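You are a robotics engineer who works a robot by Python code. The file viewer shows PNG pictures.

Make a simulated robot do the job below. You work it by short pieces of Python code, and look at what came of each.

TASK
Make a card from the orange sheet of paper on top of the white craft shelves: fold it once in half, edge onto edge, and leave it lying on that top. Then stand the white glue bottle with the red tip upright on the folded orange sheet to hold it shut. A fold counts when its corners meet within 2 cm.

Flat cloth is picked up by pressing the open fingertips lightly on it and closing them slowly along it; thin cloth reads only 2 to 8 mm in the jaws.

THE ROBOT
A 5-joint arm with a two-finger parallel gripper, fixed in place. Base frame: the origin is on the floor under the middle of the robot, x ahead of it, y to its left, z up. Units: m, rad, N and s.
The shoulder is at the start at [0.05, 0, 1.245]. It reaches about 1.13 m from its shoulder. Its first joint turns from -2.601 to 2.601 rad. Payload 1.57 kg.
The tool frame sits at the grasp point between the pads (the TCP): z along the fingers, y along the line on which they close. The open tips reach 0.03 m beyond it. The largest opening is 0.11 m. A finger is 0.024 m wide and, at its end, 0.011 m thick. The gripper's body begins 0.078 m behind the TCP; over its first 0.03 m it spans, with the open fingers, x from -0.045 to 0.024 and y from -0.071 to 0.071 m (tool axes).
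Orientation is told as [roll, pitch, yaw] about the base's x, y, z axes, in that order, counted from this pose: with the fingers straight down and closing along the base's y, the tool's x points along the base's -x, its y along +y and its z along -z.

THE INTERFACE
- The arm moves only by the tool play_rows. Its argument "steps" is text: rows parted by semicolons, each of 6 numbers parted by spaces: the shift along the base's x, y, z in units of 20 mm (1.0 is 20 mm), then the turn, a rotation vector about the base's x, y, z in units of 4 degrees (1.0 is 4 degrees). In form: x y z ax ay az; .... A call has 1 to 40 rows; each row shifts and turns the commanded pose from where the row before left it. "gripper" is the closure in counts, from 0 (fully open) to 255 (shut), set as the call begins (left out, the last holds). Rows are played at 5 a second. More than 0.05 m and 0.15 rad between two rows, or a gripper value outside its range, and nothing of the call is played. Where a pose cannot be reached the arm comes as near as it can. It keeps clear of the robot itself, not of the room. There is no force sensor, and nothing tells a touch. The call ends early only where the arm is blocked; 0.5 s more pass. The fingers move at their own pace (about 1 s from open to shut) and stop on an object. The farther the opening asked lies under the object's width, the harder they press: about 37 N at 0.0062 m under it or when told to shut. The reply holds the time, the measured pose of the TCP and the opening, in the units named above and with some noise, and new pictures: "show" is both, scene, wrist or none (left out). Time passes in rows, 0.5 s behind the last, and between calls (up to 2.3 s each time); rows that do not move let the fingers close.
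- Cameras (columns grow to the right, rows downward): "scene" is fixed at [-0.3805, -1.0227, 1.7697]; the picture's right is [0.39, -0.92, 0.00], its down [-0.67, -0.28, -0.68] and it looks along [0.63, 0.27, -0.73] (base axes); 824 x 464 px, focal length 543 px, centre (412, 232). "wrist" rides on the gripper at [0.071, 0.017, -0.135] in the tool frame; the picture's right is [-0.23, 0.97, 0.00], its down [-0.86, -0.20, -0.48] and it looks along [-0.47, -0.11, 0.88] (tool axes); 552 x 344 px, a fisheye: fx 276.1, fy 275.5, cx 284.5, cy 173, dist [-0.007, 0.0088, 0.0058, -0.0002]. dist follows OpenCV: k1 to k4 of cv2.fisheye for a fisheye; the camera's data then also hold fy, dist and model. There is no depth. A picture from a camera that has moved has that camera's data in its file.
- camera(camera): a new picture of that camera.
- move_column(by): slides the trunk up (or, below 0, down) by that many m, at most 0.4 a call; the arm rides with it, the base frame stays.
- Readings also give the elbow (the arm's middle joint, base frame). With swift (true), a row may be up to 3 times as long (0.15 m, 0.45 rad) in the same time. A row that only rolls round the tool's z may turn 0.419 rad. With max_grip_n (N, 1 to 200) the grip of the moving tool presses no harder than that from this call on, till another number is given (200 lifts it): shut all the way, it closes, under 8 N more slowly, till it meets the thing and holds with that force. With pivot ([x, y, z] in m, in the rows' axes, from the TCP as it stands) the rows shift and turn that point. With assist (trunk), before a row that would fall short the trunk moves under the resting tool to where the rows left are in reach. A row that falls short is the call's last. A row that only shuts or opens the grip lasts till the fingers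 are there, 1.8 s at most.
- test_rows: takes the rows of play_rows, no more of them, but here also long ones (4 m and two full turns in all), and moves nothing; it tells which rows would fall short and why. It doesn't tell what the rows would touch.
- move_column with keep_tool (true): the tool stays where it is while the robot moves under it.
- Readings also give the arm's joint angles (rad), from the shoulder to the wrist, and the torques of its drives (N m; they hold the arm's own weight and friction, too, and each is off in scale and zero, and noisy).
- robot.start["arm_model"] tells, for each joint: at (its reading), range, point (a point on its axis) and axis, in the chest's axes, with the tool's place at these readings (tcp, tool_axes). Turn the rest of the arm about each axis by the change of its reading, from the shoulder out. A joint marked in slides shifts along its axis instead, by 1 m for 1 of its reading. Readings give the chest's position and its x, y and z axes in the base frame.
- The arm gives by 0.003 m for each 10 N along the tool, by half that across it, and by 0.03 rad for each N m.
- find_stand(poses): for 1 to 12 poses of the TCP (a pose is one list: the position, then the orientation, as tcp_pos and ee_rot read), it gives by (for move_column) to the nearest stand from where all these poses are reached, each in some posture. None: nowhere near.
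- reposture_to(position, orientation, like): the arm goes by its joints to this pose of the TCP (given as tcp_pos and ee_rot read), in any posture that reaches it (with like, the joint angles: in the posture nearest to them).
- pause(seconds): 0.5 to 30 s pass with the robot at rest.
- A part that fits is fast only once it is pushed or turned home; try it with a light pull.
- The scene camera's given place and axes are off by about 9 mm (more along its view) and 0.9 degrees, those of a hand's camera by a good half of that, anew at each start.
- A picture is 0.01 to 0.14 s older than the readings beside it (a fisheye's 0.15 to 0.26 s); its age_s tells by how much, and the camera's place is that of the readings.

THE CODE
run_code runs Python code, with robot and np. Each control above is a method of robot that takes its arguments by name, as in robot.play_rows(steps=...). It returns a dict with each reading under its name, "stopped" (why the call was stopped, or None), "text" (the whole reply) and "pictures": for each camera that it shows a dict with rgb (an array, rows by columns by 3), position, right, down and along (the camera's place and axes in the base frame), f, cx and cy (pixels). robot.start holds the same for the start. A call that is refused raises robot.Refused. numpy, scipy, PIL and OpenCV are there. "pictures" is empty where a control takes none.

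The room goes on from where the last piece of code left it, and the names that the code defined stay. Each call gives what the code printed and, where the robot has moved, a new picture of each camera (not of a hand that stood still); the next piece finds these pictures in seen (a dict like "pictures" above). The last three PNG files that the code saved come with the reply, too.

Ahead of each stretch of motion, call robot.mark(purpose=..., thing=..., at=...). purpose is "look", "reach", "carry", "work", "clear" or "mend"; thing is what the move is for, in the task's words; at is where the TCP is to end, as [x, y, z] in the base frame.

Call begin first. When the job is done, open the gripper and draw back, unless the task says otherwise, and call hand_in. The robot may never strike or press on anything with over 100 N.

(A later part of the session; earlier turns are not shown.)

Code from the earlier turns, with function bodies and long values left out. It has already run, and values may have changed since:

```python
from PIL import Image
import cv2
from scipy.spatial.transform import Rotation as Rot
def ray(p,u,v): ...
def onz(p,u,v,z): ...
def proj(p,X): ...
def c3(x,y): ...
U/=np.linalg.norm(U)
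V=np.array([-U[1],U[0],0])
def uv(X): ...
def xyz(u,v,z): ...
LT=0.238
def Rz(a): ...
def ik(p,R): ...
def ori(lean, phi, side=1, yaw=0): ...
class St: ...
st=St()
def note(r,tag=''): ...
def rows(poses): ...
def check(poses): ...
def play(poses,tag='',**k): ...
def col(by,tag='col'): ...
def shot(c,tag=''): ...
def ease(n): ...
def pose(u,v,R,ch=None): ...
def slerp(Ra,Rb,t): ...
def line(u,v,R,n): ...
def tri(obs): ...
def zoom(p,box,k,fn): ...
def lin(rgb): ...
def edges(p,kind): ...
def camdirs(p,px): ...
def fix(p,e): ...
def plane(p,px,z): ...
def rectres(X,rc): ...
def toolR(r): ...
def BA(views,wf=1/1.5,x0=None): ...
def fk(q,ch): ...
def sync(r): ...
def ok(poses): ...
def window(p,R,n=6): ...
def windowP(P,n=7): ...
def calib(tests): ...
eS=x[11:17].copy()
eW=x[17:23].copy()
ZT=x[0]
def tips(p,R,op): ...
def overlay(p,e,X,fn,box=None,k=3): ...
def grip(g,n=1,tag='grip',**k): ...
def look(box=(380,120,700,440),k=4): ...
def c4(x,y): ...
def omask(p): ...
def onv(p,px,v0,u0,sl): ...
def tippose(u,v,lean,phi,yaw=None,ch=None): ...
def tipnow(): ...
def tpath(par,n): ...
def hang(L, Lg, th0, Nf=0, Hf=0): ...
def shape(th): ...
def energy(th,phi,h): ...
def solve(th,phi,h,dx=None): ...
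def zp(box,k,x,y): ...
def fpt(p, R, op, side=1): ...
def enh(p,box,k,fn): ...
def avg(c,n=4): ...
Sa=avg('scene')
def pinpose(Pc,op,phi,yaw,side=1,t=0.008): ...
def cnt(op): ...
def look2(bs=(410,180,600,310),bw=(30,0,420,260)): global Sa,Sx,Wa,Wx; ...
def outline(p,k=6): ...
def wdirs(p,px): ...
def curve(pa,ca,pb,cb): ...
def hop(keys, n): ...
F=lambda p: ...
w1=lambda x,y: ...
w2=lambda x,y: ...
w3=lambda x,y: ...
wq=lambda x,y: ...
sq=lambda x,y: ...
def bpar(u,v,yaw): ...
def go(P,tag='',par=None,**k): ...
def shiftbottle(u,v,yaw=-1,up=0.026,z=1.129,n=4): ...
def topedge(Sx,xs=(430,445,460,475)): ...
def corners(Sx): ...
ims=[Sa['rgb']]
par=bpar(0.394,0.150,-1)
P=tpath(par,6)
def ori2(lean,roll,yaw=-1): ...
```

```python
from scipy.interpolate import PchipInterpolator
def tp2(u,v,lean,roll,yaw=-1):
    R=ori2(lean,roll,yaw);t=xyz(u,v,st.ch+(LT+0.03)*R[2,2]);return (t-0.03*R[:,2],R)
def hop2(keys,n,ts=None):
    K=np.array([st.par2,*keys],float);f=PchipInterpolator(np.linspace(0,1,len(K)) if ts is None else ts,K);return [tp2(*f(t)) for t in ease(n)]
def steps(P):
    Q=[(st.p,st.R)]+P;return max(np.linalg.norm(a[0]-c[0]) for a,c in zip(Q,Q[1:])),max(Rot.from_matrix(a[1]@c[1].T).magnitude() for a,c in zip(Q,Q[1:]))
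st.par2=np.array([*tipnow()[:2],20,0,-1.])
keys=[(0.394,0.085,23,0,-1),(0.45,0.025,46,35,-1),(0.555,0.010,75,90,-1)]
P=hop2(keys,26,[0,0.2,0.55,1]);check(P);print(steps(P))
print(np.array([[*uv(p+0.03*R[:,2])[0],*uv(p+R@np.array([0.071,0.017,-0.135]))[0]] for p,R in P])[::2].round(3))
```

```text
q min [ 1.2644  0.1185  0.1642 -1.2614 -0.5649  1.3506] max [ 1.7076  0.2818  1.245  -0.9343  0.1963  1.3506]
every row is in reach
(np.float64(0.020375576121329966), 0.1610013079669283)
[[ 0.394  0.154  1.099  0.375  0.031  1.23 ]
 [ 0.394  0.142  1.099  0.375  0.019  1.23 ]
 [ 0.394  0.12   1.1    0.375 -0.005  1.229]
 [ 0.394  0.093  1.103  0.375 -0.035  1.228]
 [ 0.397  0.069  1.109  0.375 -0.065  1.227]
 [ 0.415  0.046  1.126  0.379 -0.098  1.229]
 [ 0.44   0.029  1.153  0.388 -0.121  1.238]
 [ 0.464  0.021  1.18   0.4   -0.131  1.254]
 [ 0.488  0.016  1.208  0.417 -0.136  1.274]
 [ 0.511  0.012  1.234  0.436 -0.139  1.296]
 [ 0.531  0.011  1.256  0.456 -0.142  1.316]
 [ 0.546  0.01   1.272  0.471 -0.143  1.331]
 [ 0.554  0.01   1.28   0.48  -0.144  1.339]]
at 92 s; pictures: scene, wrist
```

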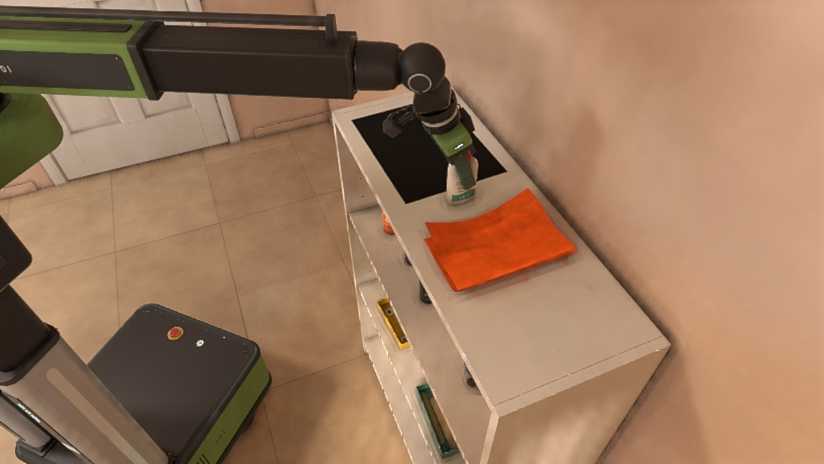

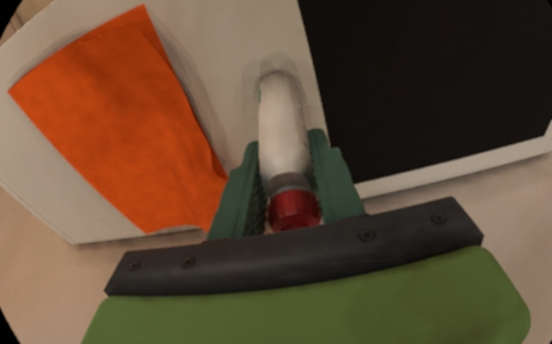

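```python
P=hop2(keys,30,[0,0.2,0.55,1]);print(steps(P))
robot.mark(purpose='mend',thing='white glue bottle with the red tip',at=P[9][0].tolist())
r=grip(cnt(0.056),1,max_grip_n=200)
r=go(P[:10],'clear')
robot.mark(purpose='mend',thing='orange sheet of paper',at=xyz(0.555,0.036,1.082).tolist())
r=go(P[10:],'front',gripper=cnt(0.024));st.par2=np.array(keys[-1],float)
def lowest(p,R,op): return min((p+R@np.array([sx*0.012,sy*(op/2+0.011),0.03]))[2] for sx in(1,-1) for sy in(1,-1))
r=col(1.066-lowest(st.p,st.R,0.024));print(st.ch,tipnow())
zoom(avg('wrist',3),(100,0,460,260),4,'a.png')
```

```text
(np.float64(0.017789038138524626), 0.13927064753356075)
grip t 92.3 stop None uvz [0.3923 0.1444 1.1259] cmd [0.3939 0.145  1.127 ] dR [ 0.04 -0.11 -0.08] op 0.0565 ch 1.3504
   q [1.262, 0.0, 0.0, 0.283, 0.164, -1.262, -0.494] tq [0.26, -0.02, -0.02, 0.07, 0.22, 0.35, -0.01]
clear t 94.8 stop None uvz [0.3945 0.0599 1.1353] cmd [0.3957 0.0607 1.1345] dR [ 0.03  0.25 -0.06] op 0.0565 ch 1.3504
   q [1.33, 0.0, 0.0, 0.195, 0.229, -1.208, -0.559] tq [0.36, -0.03, 0.0, 0.39, 0.37, 0.51, -0.04]
front t 99.8 stop None uvz [ 0.5533 -0.0195  1.2887] cmd [ 0.5545 -0.019   1.289 ] dR [-0.12  0.04  0.15] op 0.0244 ch 1.3493
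   q [1.707, 0.0, 0.0, 0.145, 1.248, -0.941, 0.192] tq [-0.55, -0.07, 0.03, -0.09, 1.11, 0.31, -0.03]
col t 102.5 stop None uvz [ 0.553  -0.0193  1.0966] cmd [ 0.5545 -0.019   1.096 ] dR [-0.08  0.08  0.15] op 0.0244 ch 1.1571
   q [1.705, 0.0, 0.0, 0.145, 1.244, -0.941, 0.195] tq [0.36, -0.02, -0.01, 0.23, 0.94, 0.25, 0.01]
1.1575797980921243 [0.555  0.01   1.0882]
at 102 s; pictures: scene, wrist, a.png
```

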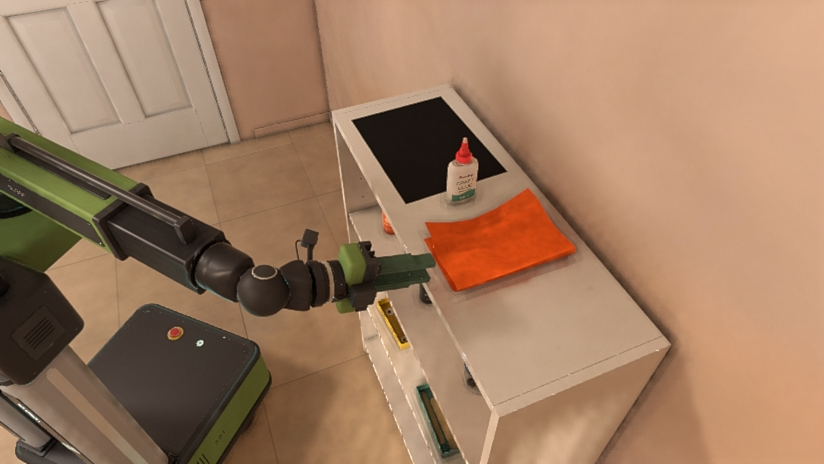

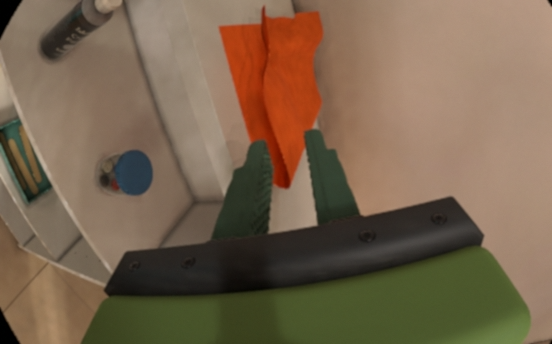

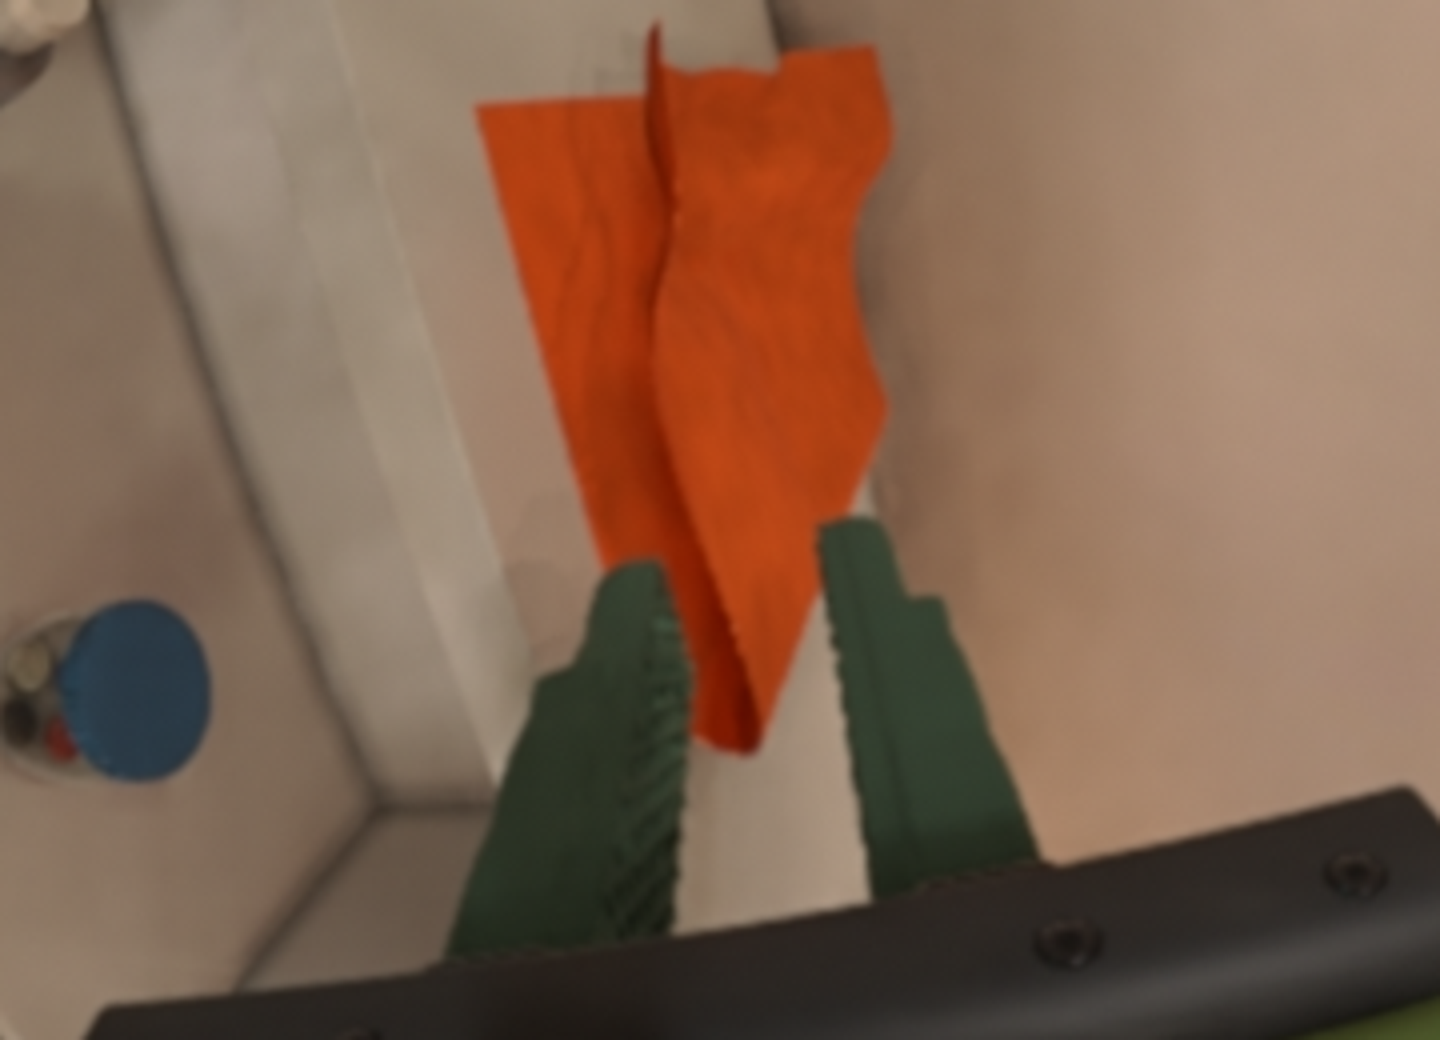

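```python
Wx=fix(shot('wrist'),eW);Sx=fix(shot('scene'),eS);bw=(100,0)
print('bottom',uv(plane(Wx,[zp(bw,4,*q) for q in[(476,105),(540,345),(603,565)]],ZT)[0]))
for v in(0.042,0.047): print('top',onv(Wx,[zp(bw,4,*q) for q in[(658,20),(675,210),(652,350),(668,450),(700,545),(735,630),(757,700),(755,750),(698,738)]],v,0.46,-0.04))
X,e=tri([(Sx,*zp((390,130),7,249,649)),(Wx,*zp(bw,4,658,20))]);print('A',uv(X),e)
X,e=tri([(Sx,*zp((390,130),7,239,767)),(Wx,*zp(bw,4,476,105))]);print('D',uv(X),e)
X,e=tri([(Sx,*zp((390,130),7,968,406)),(Wx,*zp(bw,4,876,45))]);print('B',uv(X),e)
X,e=tri([(Sx,*zp((390,130),7,468,1130)),(Wx,*zp(bw,4,754,752))]);print('ff',uv(X),e)
```

```text
bottom [[0.4623 0.0357 1.0503]
 [0.5089 0.0339 1.0503]
 [0.554  0.0328 1.0503]]
top [[0.4565 0.0421 1.0848]
 [0.4907 0.0408 1.0797]
 [0.5152 0.0398 1.0691]
 [0.5346 0.039  1.0674]
 [0.5545 0.0382 1.069 ]
 [0.5732 0.0375 1.0719]
 [0.5894 0.0368 1.073 ]
 [0.6014 0.0363 1.0699]
 [0.5978 0.0365 1.0578]]
top [[0.4559 0.0472 1.0832]
 [0.491  0.0458 1.078 ]
 [0.5161 0.0448 1.0671]
 [0.5361 0.044  1.0653]
 [0.5565 0.0431 1.067 ]
 [0.5757 0.0424 1.07  ]
 [0.5924 0.0417 1.071 ]
 [0.6047 0.0412 1.0679]
 [0.6009 0.0414 1.0555]]
A [[0.4553 0.047  1.084 ]] [0.0009154348030956232, 0.0009154348030957419]
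D [[0.4611 0.042  1.0479]] [0.0010197353281698612, 0.001019735328169918]
B [[0.458  0.2535 1.0931]] [0.0010751759018033879, 0.0010751759018032304]
ff [[0.6015 0.0359 1.0699]] [0.00016027515973213527, 0.0001602751597322149]
at 102 s; pictures: none, as the robot has not moved
```

```python
robot.mark(purpose='mend',thing='orange sheet of paper',at=xyz(0.564,0.038,1.083).tolist())
r=col(1.0535-lowest(st.p,st.R,0.024))
key=(0.565,0.068,75,90,-1);P=hop2([(0.565,0.030,75,90,-1),key],7,[0,0.4,1]);assert ok(P)
r=go(P,'insert');st.par2=np.array(key,float)
zoom(avg('wrist',2),(100,0,460,260),3,'a.png')
```

```text
col t 103.3 stop None uvz [ 0.5526 -0.0195  1.0836] cmd [ 0.5545 -0.019   1.0835] dR [-0.08  0.08  0.15] op 0.0244 ch 1.1454
   q [1.705, 0.0, 0.0, 0.145, 1.244, -0.941, 0.195] tq [0.08, -0.04, -0.03, -0.12, 1.01, 0.24, 0.02]
insert t 105.4 stop None uvz [0.5635 0.0364 1.0827] cmd [0.5645 0.039  1.0835] dR [-0.08  0.08  0.15] op 0.0244 ch 1.1454
   q [1.651, 0.0, 0.0, 0.188, 1.23, -0.888, 0.218] tq [0.18, -0.04, 0.0, -0.2, 1.0, 0.26, 0.01]
at 105 s; pictures: scene, wrist, a.png
```

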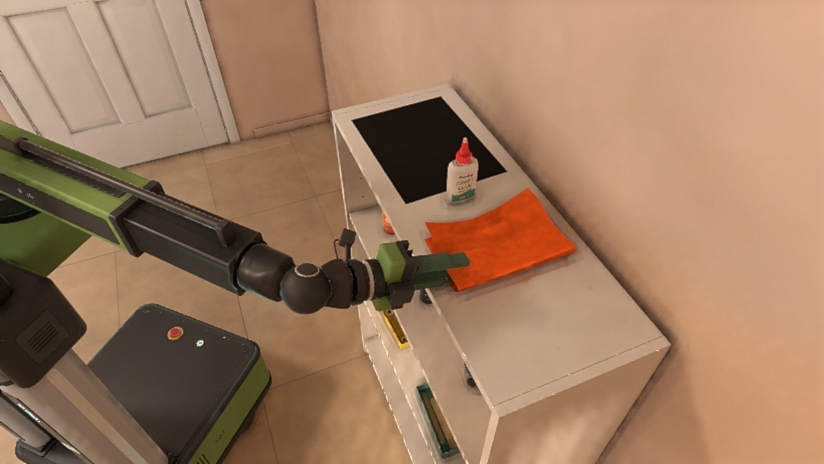

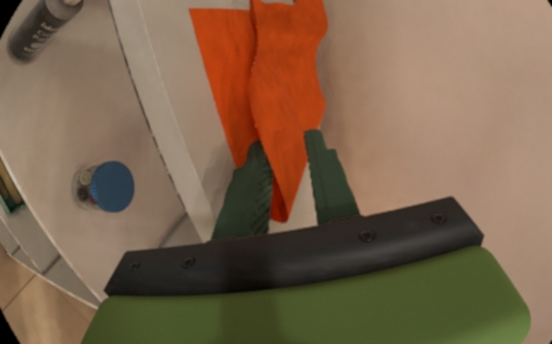

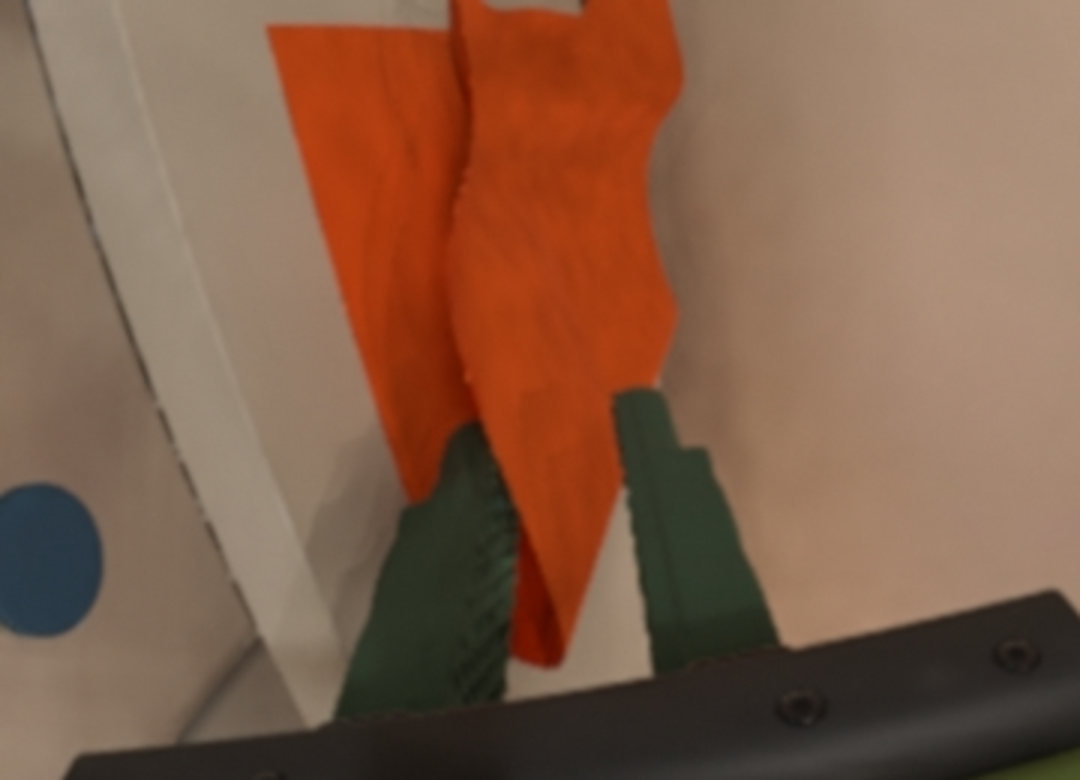

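```python
r=grip(255,1,max_grip_n=10)
robot.mark(purpose='mend',thing='orange sheet of paper',at=(st.p+np.array([0,0,0.2])).tolist())
r=col(0.20)
zoom(avg('scene',2),(300,60,640,330),4,'a.png')
```

```text
grip t 107.4 stop None uvz [0.5634 0.0361 1.0822] cmd [0.5645 0.039  1.0835] dR [ 0.08  0.16 -0.02] op 0.0019 ch 1.1454
   q [1.651, 0.0, 0.0, 0.188, 1.227, -0.89, 0.22] tq [0.35, -0.03, -0.02, 0.23, 0.98, 0.23, 0.02]
col t 110.1 stop None uvz [0.564  0.0374 1.282 ] cmd [0.5645 0.039  1.2835] dR [0.16 0.16 0.04] op 0.0019 ch 1.3447
   q [1.651, 0.0, 0.0, 0.188, 1.227, -0.888, 0.222] tq [-0.38, -0.03, 0.02, -0.22, 1.04, 0.31, 0.0]
at 111 s; pictures: scene, wrist, a.png
```

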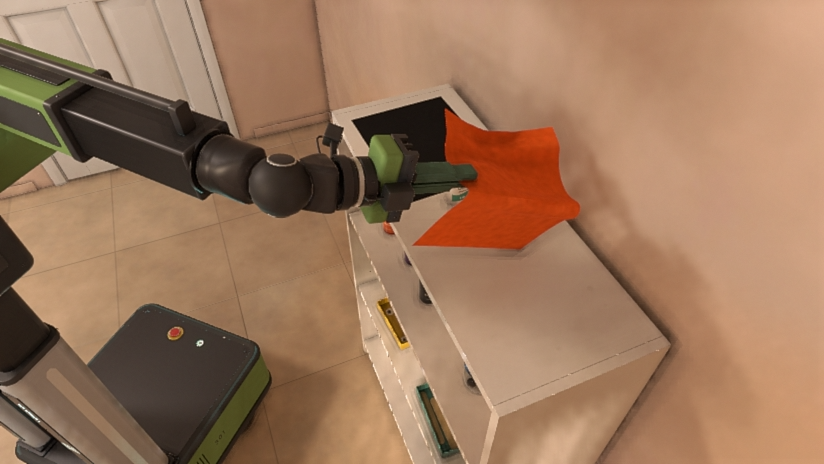

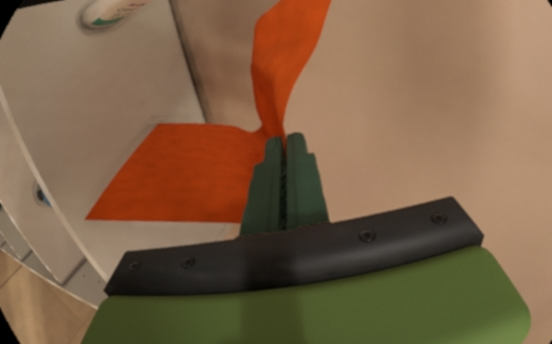

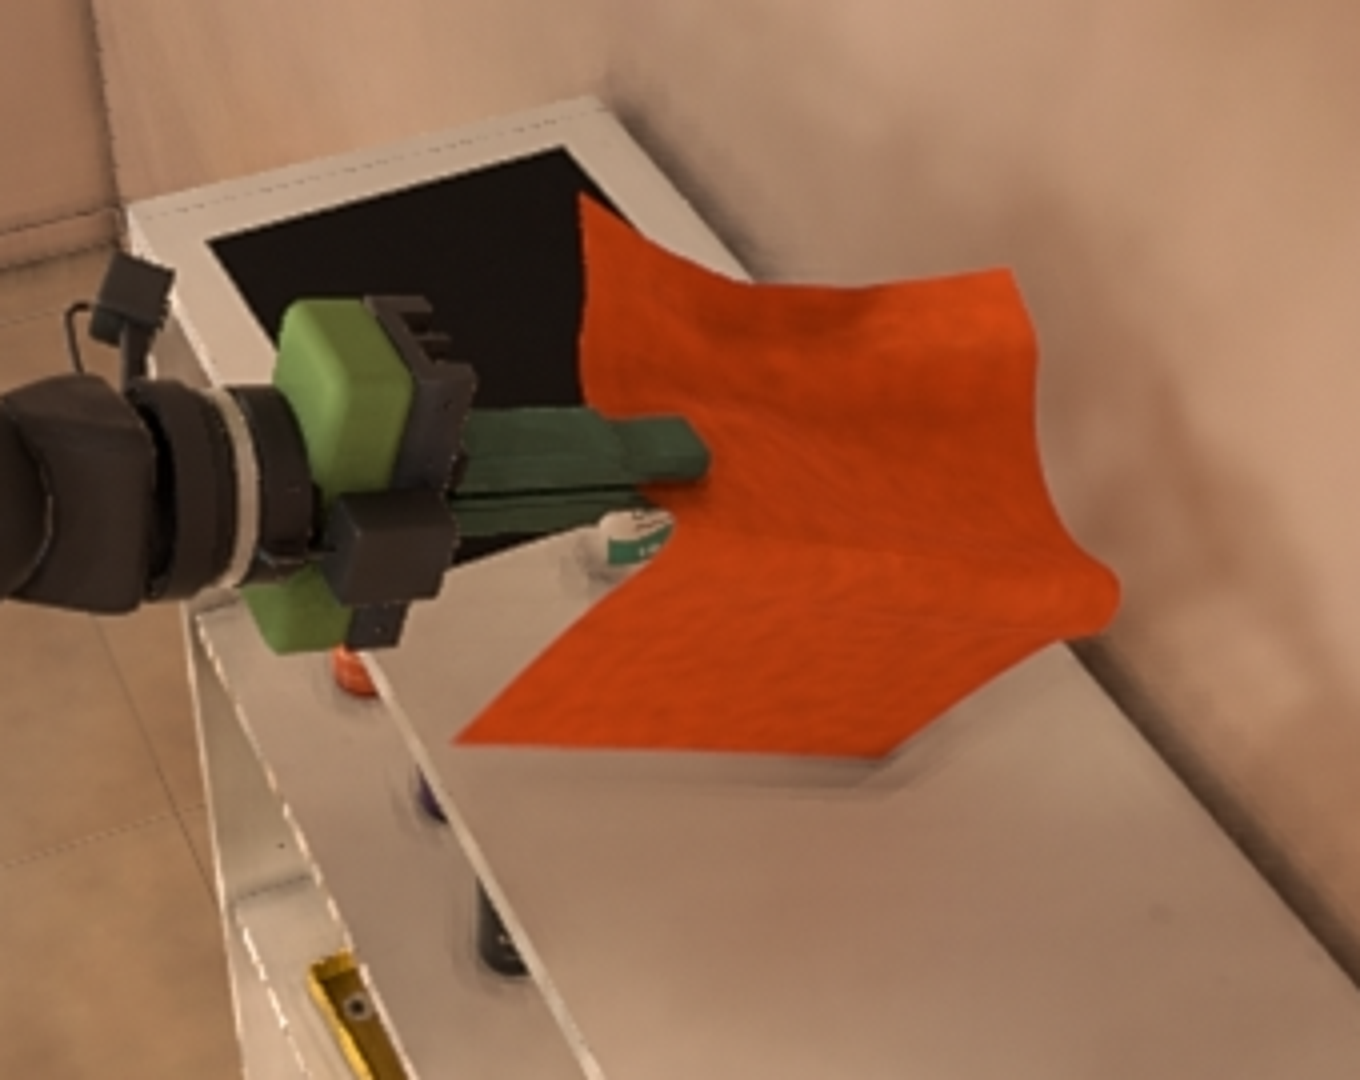

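```python
robot.mark(purpose='mend',thing='orange sheet of paper',at=xyz(0.495,0.039,1.33).tolist())
r=col(0.045)
key=(0.495,0.068,75,-90,-1)
P=hop2([(0.555,0.068,75,0,-1),key],34);check(P);print(steps(P))
r=go(P[:17],'roll1');mid=avg('scene',1)
r=go(P[17:],'roll2');st.par2=np.array(key,float)
im=Image.new('RGB',(1400,700));im.paste(Image.fromarray(mid['rgb']).crop((370,40,650,320)).resize((700,700),Image.BICUBIC),(0,0));im.paste(Image.fromarray(avg('scene',2)['rgb']).crop((350,20,630,300)).resize((700,700),Image.BICUBIC),(700,0));im.save('a.png')
```

```text
col t 112.1 stop None uvz [0.5631 0.0368 1.3275] cmd [0.5645 0.039  1.3285] dR [0.08 0.24 0.04] op 0.0019 ch 1.3908
   q [1.651, 0.0, 0.0, 0.188, 1.227, -0.89, 0.222] tq [0.2, -0.02, -0.04, -0.22, 1.09, 0.32, -0.02]
q min [ 1.5821  0.1377  1.2102 -0.8875 -2.8907  1.3901] max [ 1.6503  0.1899  1.2305 -0.8234  0.2132  1.3901]
every row is in reach
(np.float64(0.005227056328755364), 0.1449348001243459)
roll1 t 116.4 stop None uvz [0.5536 0.038  1.3289] cmd [0.5545 0.039  1.3285] dR [ 0.17  0.15 -0.24] op 0.0019 ch 1.3907
   q [1.641, 0.0, 0.0, 0.182, 1.222, -0.876, -1.342] tq [0.4, 0.01, -0.02, 0.2, 1.06, 0.2, -0.05]
roll2 t 121.1 stop None uvz [0.4937 0.0372 1.3284] cmd [0.4945 0.039  1.3285] dR [ 0.12 -0.04 -0.22] op 0.0019 ch 1.3908
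   q [1.581, 0.0, 0.0, 0.136, 1.208, -0.82, -2.885] tq [-0.34, -0.01, -0.01, -0.11, 0.83, 0.39, -0.07]
at 121 s; pictures: scene, wrist, a.png
```

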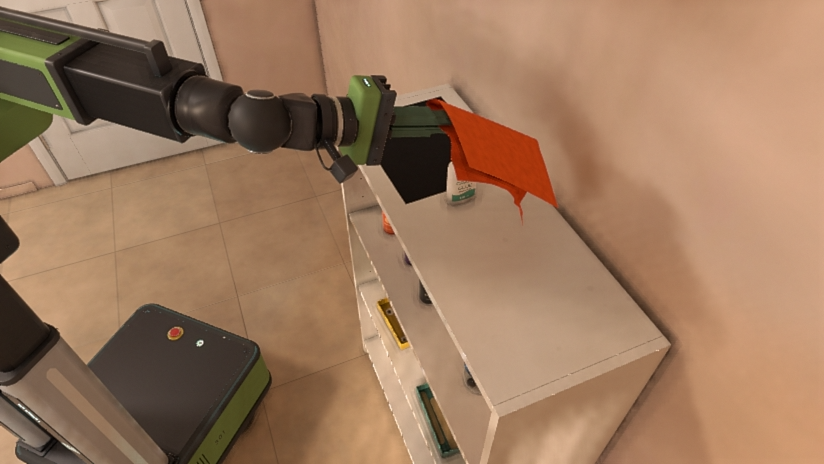

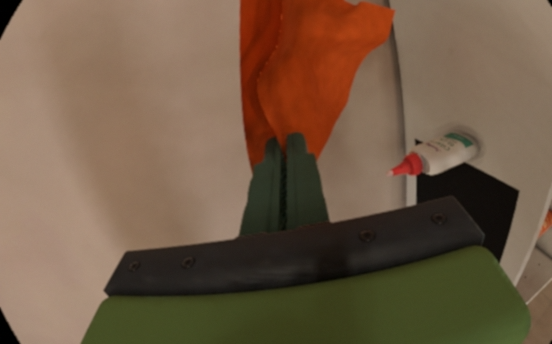

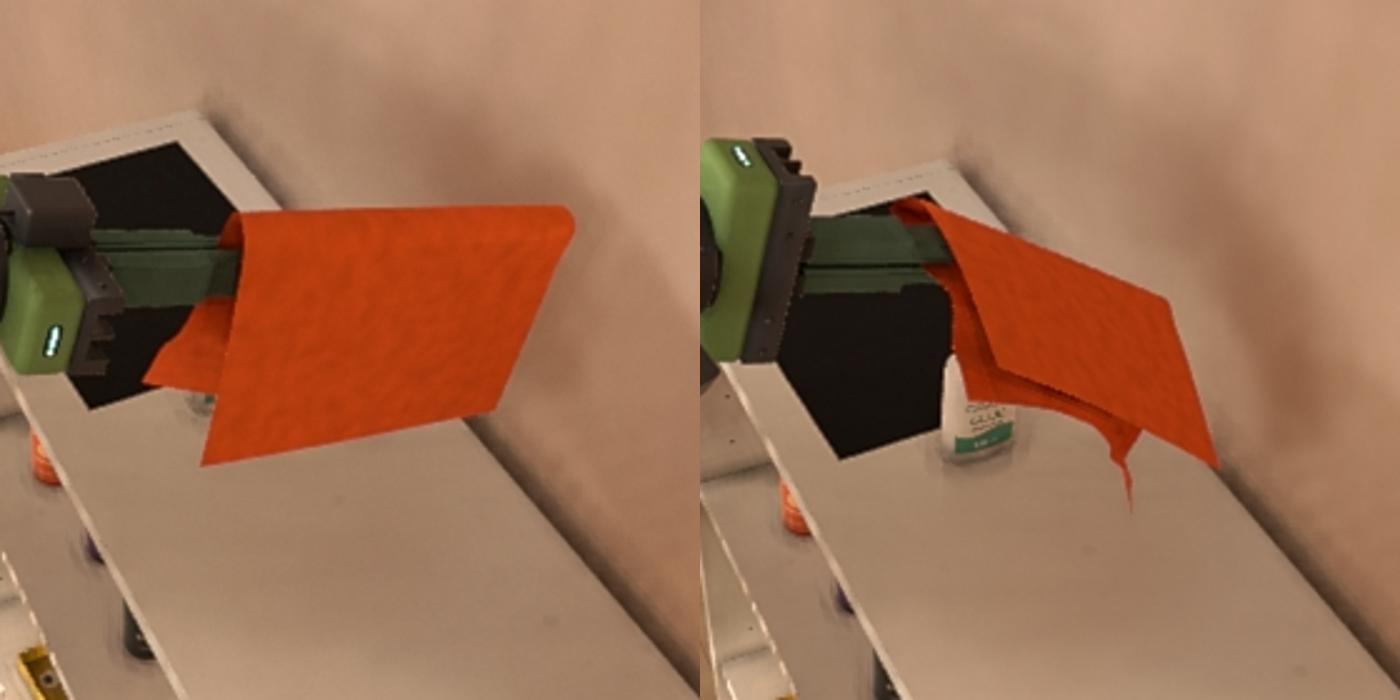

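```python
Sa=avg('scene',3);Wa=avg('wrist',3);Sx=fix(Sa,eS);Wx=fix(Wa,eW)
zoom(Sa,(420,85,580,235),8,'a.png');zoom(Wa,(220,0,420,190),6,'b.png')
X,e=tri([(Sx,522.6,225),(Wx,394,10)]);print('B',uv(X),e)
print(uv(Wx['position']),tipnow())
```

```text
B [[0.5784 0.1596 1.1514]] [0.0017098865770833484, 0.001709886577083318]
[[ 0.5619 -0.1002  1.35  ]] [0.495  0.068  1.3207]
at 121 s; pictures: a.png, b.png
```

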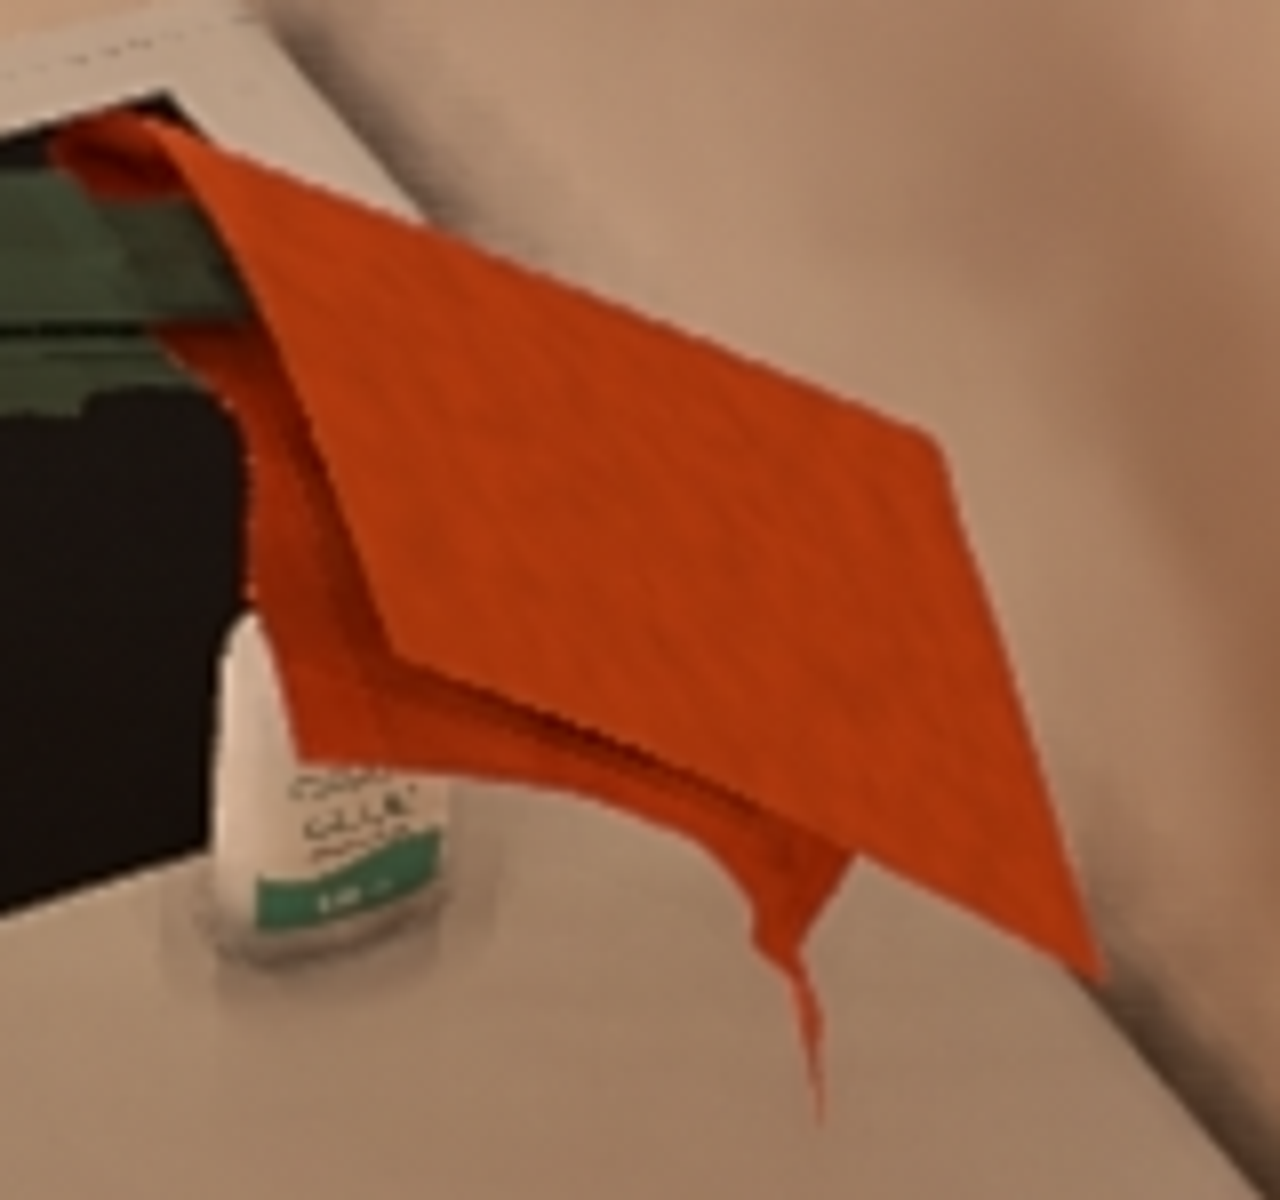

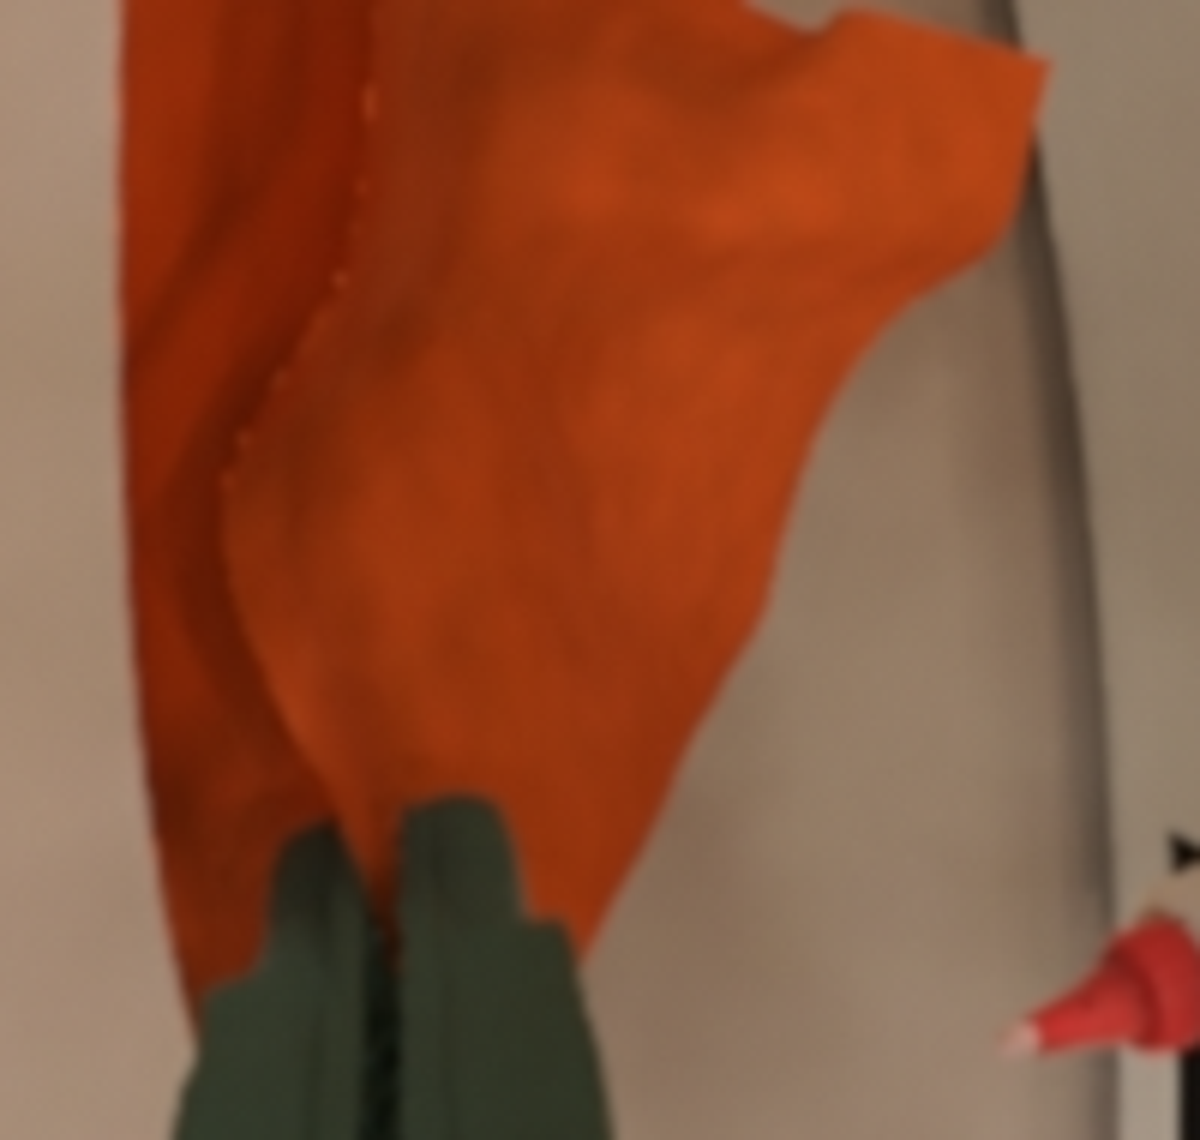

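```python
def onu(p,px,u0):
    d=wdirs(p,px);o=uv(p['position'])[0];dd=np.stack([d@U,d@V,d[:,2]],1);return o+dd*((u0-o[0])/dd[:,0])[:,None]
for u0 in(0.59,0.605,0.62): print(onu(Sx,[zp((420,85),8,1105,980),zp((420,85),8,395,655)],u0))
print(onu(Sx,[zp((420,85),8,935,440)],0.47))
def mv(u,v,n=4,tag='mv',lean=75):
    key=(u,v,lean,-90,-1);P=hop2([key],n);assert ok(P);r=go(P,tag);st.par2=np.array(key,float);return r
robot.mark(purpose='mend',thing='orange sheet of paper',at=xyz(0.485,0.023,1.072).tolist())
r=mv(0.515,0.115,5)
r=col(-0.112)
zoom(avg('scene',2),(420,110,620,300),6,'a.png')
```

```text
[[0.59   0.2103 1.1792]
 [0.59   0.0441 1.317 ]]
[[0.605  0.196  1.1982]
 [0.605  0.035  1.3316]]
[[0.62   0.1816 1.2173]
 [0.62   0.026  1.3462]]
[[0.47   0.2405 1.2163]]
mv t 122.8 stop None uvz [0.5115 0.085  1.3283] cmd [0.5145 0.086  1.3285] dR [ 0.12 -0.04 -0.22] op 0.0019 ch 1.3908
   q [1.552, 0.0, 0.0, 0.182, 1.197, -0.792, -2.873] tq [-0.42, -0.03, -0.01, 0.21, 0.91, 0.41, -0.01]
col t 124.6 stop None uvz [0.5126 0.0834 1.2171] cmd [0.5145 0.086  1.2165] dR [-0.04 -0.12 -0.22] op 0.0019 ch 1.2776
   q [1.553, 0.0, 0.0, 0.182, 1.203, -0.792, -2.875] tq [0.45, -0.03, -0.02, 0.22, 0.83, 0.24, -0.01]
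at 125 s; pictures: scene, wrist, a.png
```

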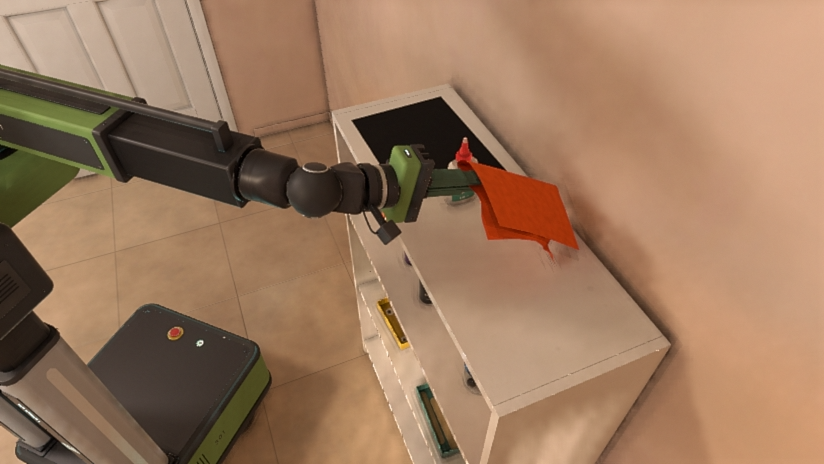

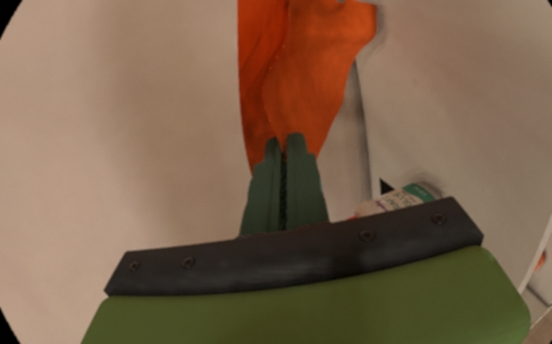

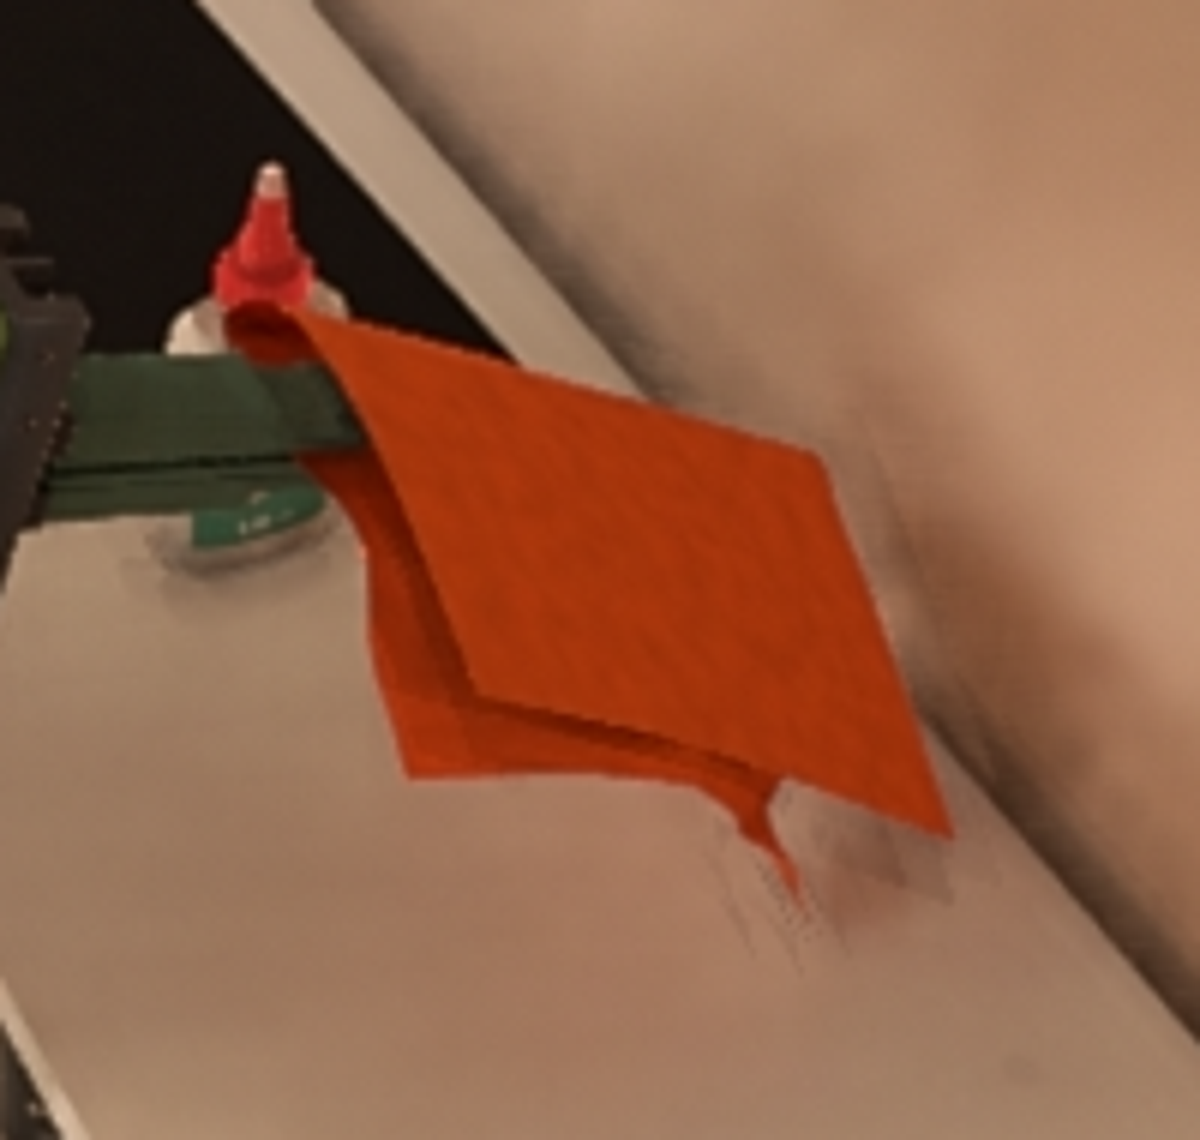

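```python
r=mv(0.503,0.088,3);r=col(-0.04);r=mv(0.493,0.064,3);r=col(-0.045)
zoom(avg('scene',2),(400,130,620,310),6,'a.png')
```

```text
mv t 126.0 stop None uvz [0.5012 0.0565 1.2163] cmd [0.5025 0.059  1.2165] dR [ 0.04 -0.04 -0.22] op 0.0019 ch 1.2777
   q [1.569, 0.0, 0.0, 0.155, 1.204, -0.806, -2.882] tq [0.29, -0.04, 0.03, 0.4, 0.88, 0.23, -0.03]
col t 127.0 stop None uvz [0.5009 0.0567 1.176 ] cmd [0.5025 0.059  1.1765] dR [-0.12 -0.2  -0.22] op 0.0019 ch 1.2379
   q [1.569, 0.0, 0.0, 0.154, 1.208, -0.806, -2.883] tq [0.31, -0.02, 0.0, 0.29, 0.82, 0.25, 0.01]
mv t 128.3 stop None uvz [0.4905 0.0326 1.1766] cmd [0.4925 0.035  1.1765] dR [ 0.04 -0.2  -0.22] op 0.0019 ch 1.2381
   q [1.583, 0.0, 0.0, 0.131, 1.211, -0.82, -2.89] tq [0.47, -0.02, 0.01, -0.13, 0.92, 0.22, -0.04]
col t 129.3 stop None uvz [0.4911 0.0327 1.1302] cmd [0.4925 0.035  1.1315] dR [-0.04 -0.2  -0.22] op 0.0019 ch 1.1926
   q [1.583, 0.0, 0.0, 0.131, 1.215, -0.82, -2.892] tq [0.11, -0.02, -0.03, -0.09, 0.82, 0.23, 0.02]
at 129 s; pictures: scene, wrist, a.png
```

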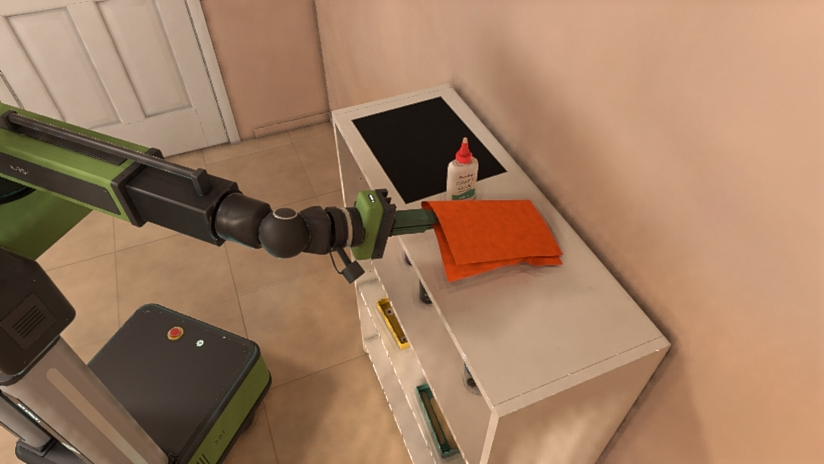

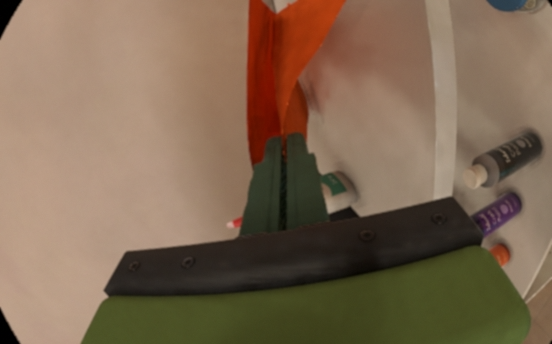

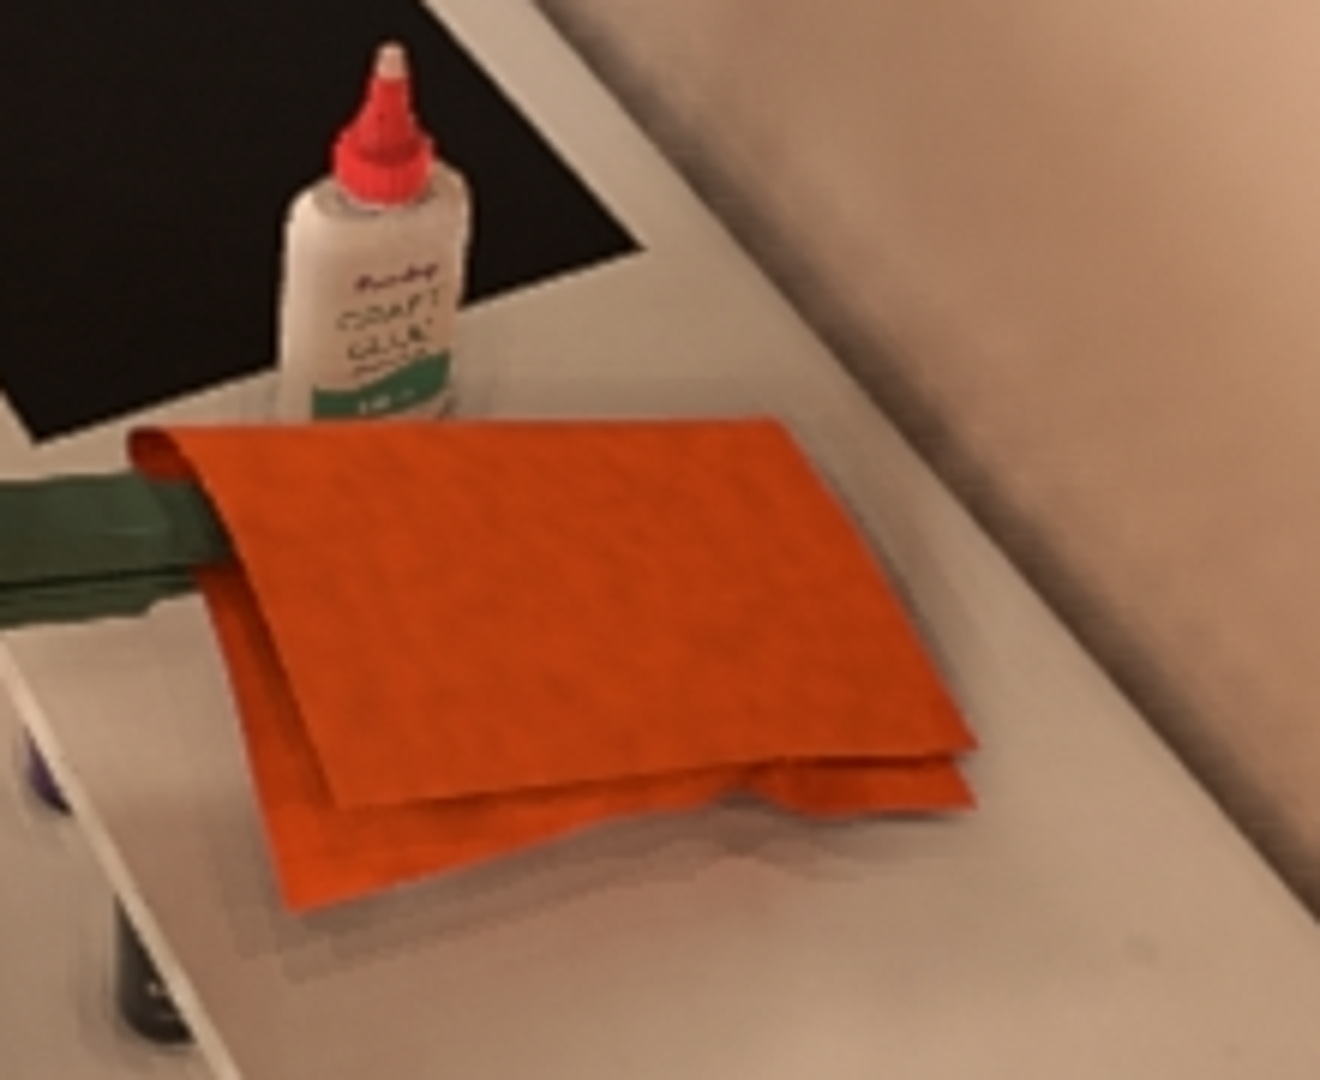

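```python
r=mv(0.486,0.054,2);r=col(1.0545-lowest(st.p,st.R,0.009))
a1=avg('scene',2)
robot.mark(purpose='clear',thing='orange sheet of paper',at=xyz(0.486,-0.035,1.076).tolist())
r=grip(cnt(0.009),1,max_grip_n=200)
r=mv(0.485,-0.005,5)
Sa=avg('scene',3);Wa=avg('wrist',3);Sx=fix(Sa,eS);Wx=fix(Wa,eW)
Image.fromarray(np.vstack([cv2.resize(i['rgb'][185:305,400:600],None,fx=6,fy=6,interpolation=cv2.INTER_CUBIC) for i in(a1,Sa)])).save('a.png');zoom(Wa,(200,0,400,240),4,'b.png')
```

```text
mv t 130.3 stop None uvz [0.4844 0.0232 1.1314] cmd [0.4855 0.025  1.1315] dR [-0.04 -0.2  -0.22] op 0.0019 ch 1.1928
   q [1.587, 0.0, 0.0, 0.119, 1.215, -0.824, -2.892] tq [0.43, -0.03, 0.0, 0.32, 0.86, 0.21, -0.03]
col t 131.6 stop None uvz [0.4834 0.0241 1.0769] cmd [0.4855 0.025  1.0772] dR [-0.04 -0.2  -0.22] op 0.0019 ch 1.1387
   q [1.587, 0.0, 0.0, 0.119, 1.215, -0.824, -2.894] tq [0.5, -0.04, -0.02, 0.19, 0.79, 0.18, 0.02]
grip t 136.8 stop None uvz [0.4836 0.0217 1.0785] cmd [0.4855 0.025  1.0772] dR [-0.   -0.08 -0.34] op 0.0094 ch 1.1388
   q [1.588, 0.0, 0.0, 0.119, 1.213, -0.826, -2.892] tq [0.0, -0.01, -0.03, -0.02, 0.9, 0.29, -0.02]
mv t 138.3 stop None uvz [ 0.4831 -0.0352  1.0772] cmd [ 0.4845 -0.034   1.0772] dR [-0.   -0.24 -0.23] op 0.0094 ch 1.1388
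   q [1.658, 0.0, 0.0, 0.079, 1.234, -0.89, -2.923] tq [0.41, -0.04, -0.03, -0.16, 0.99, 0.18, -0.04]
at 138 s; pictures: scene, wrist, a.png, b.png
```

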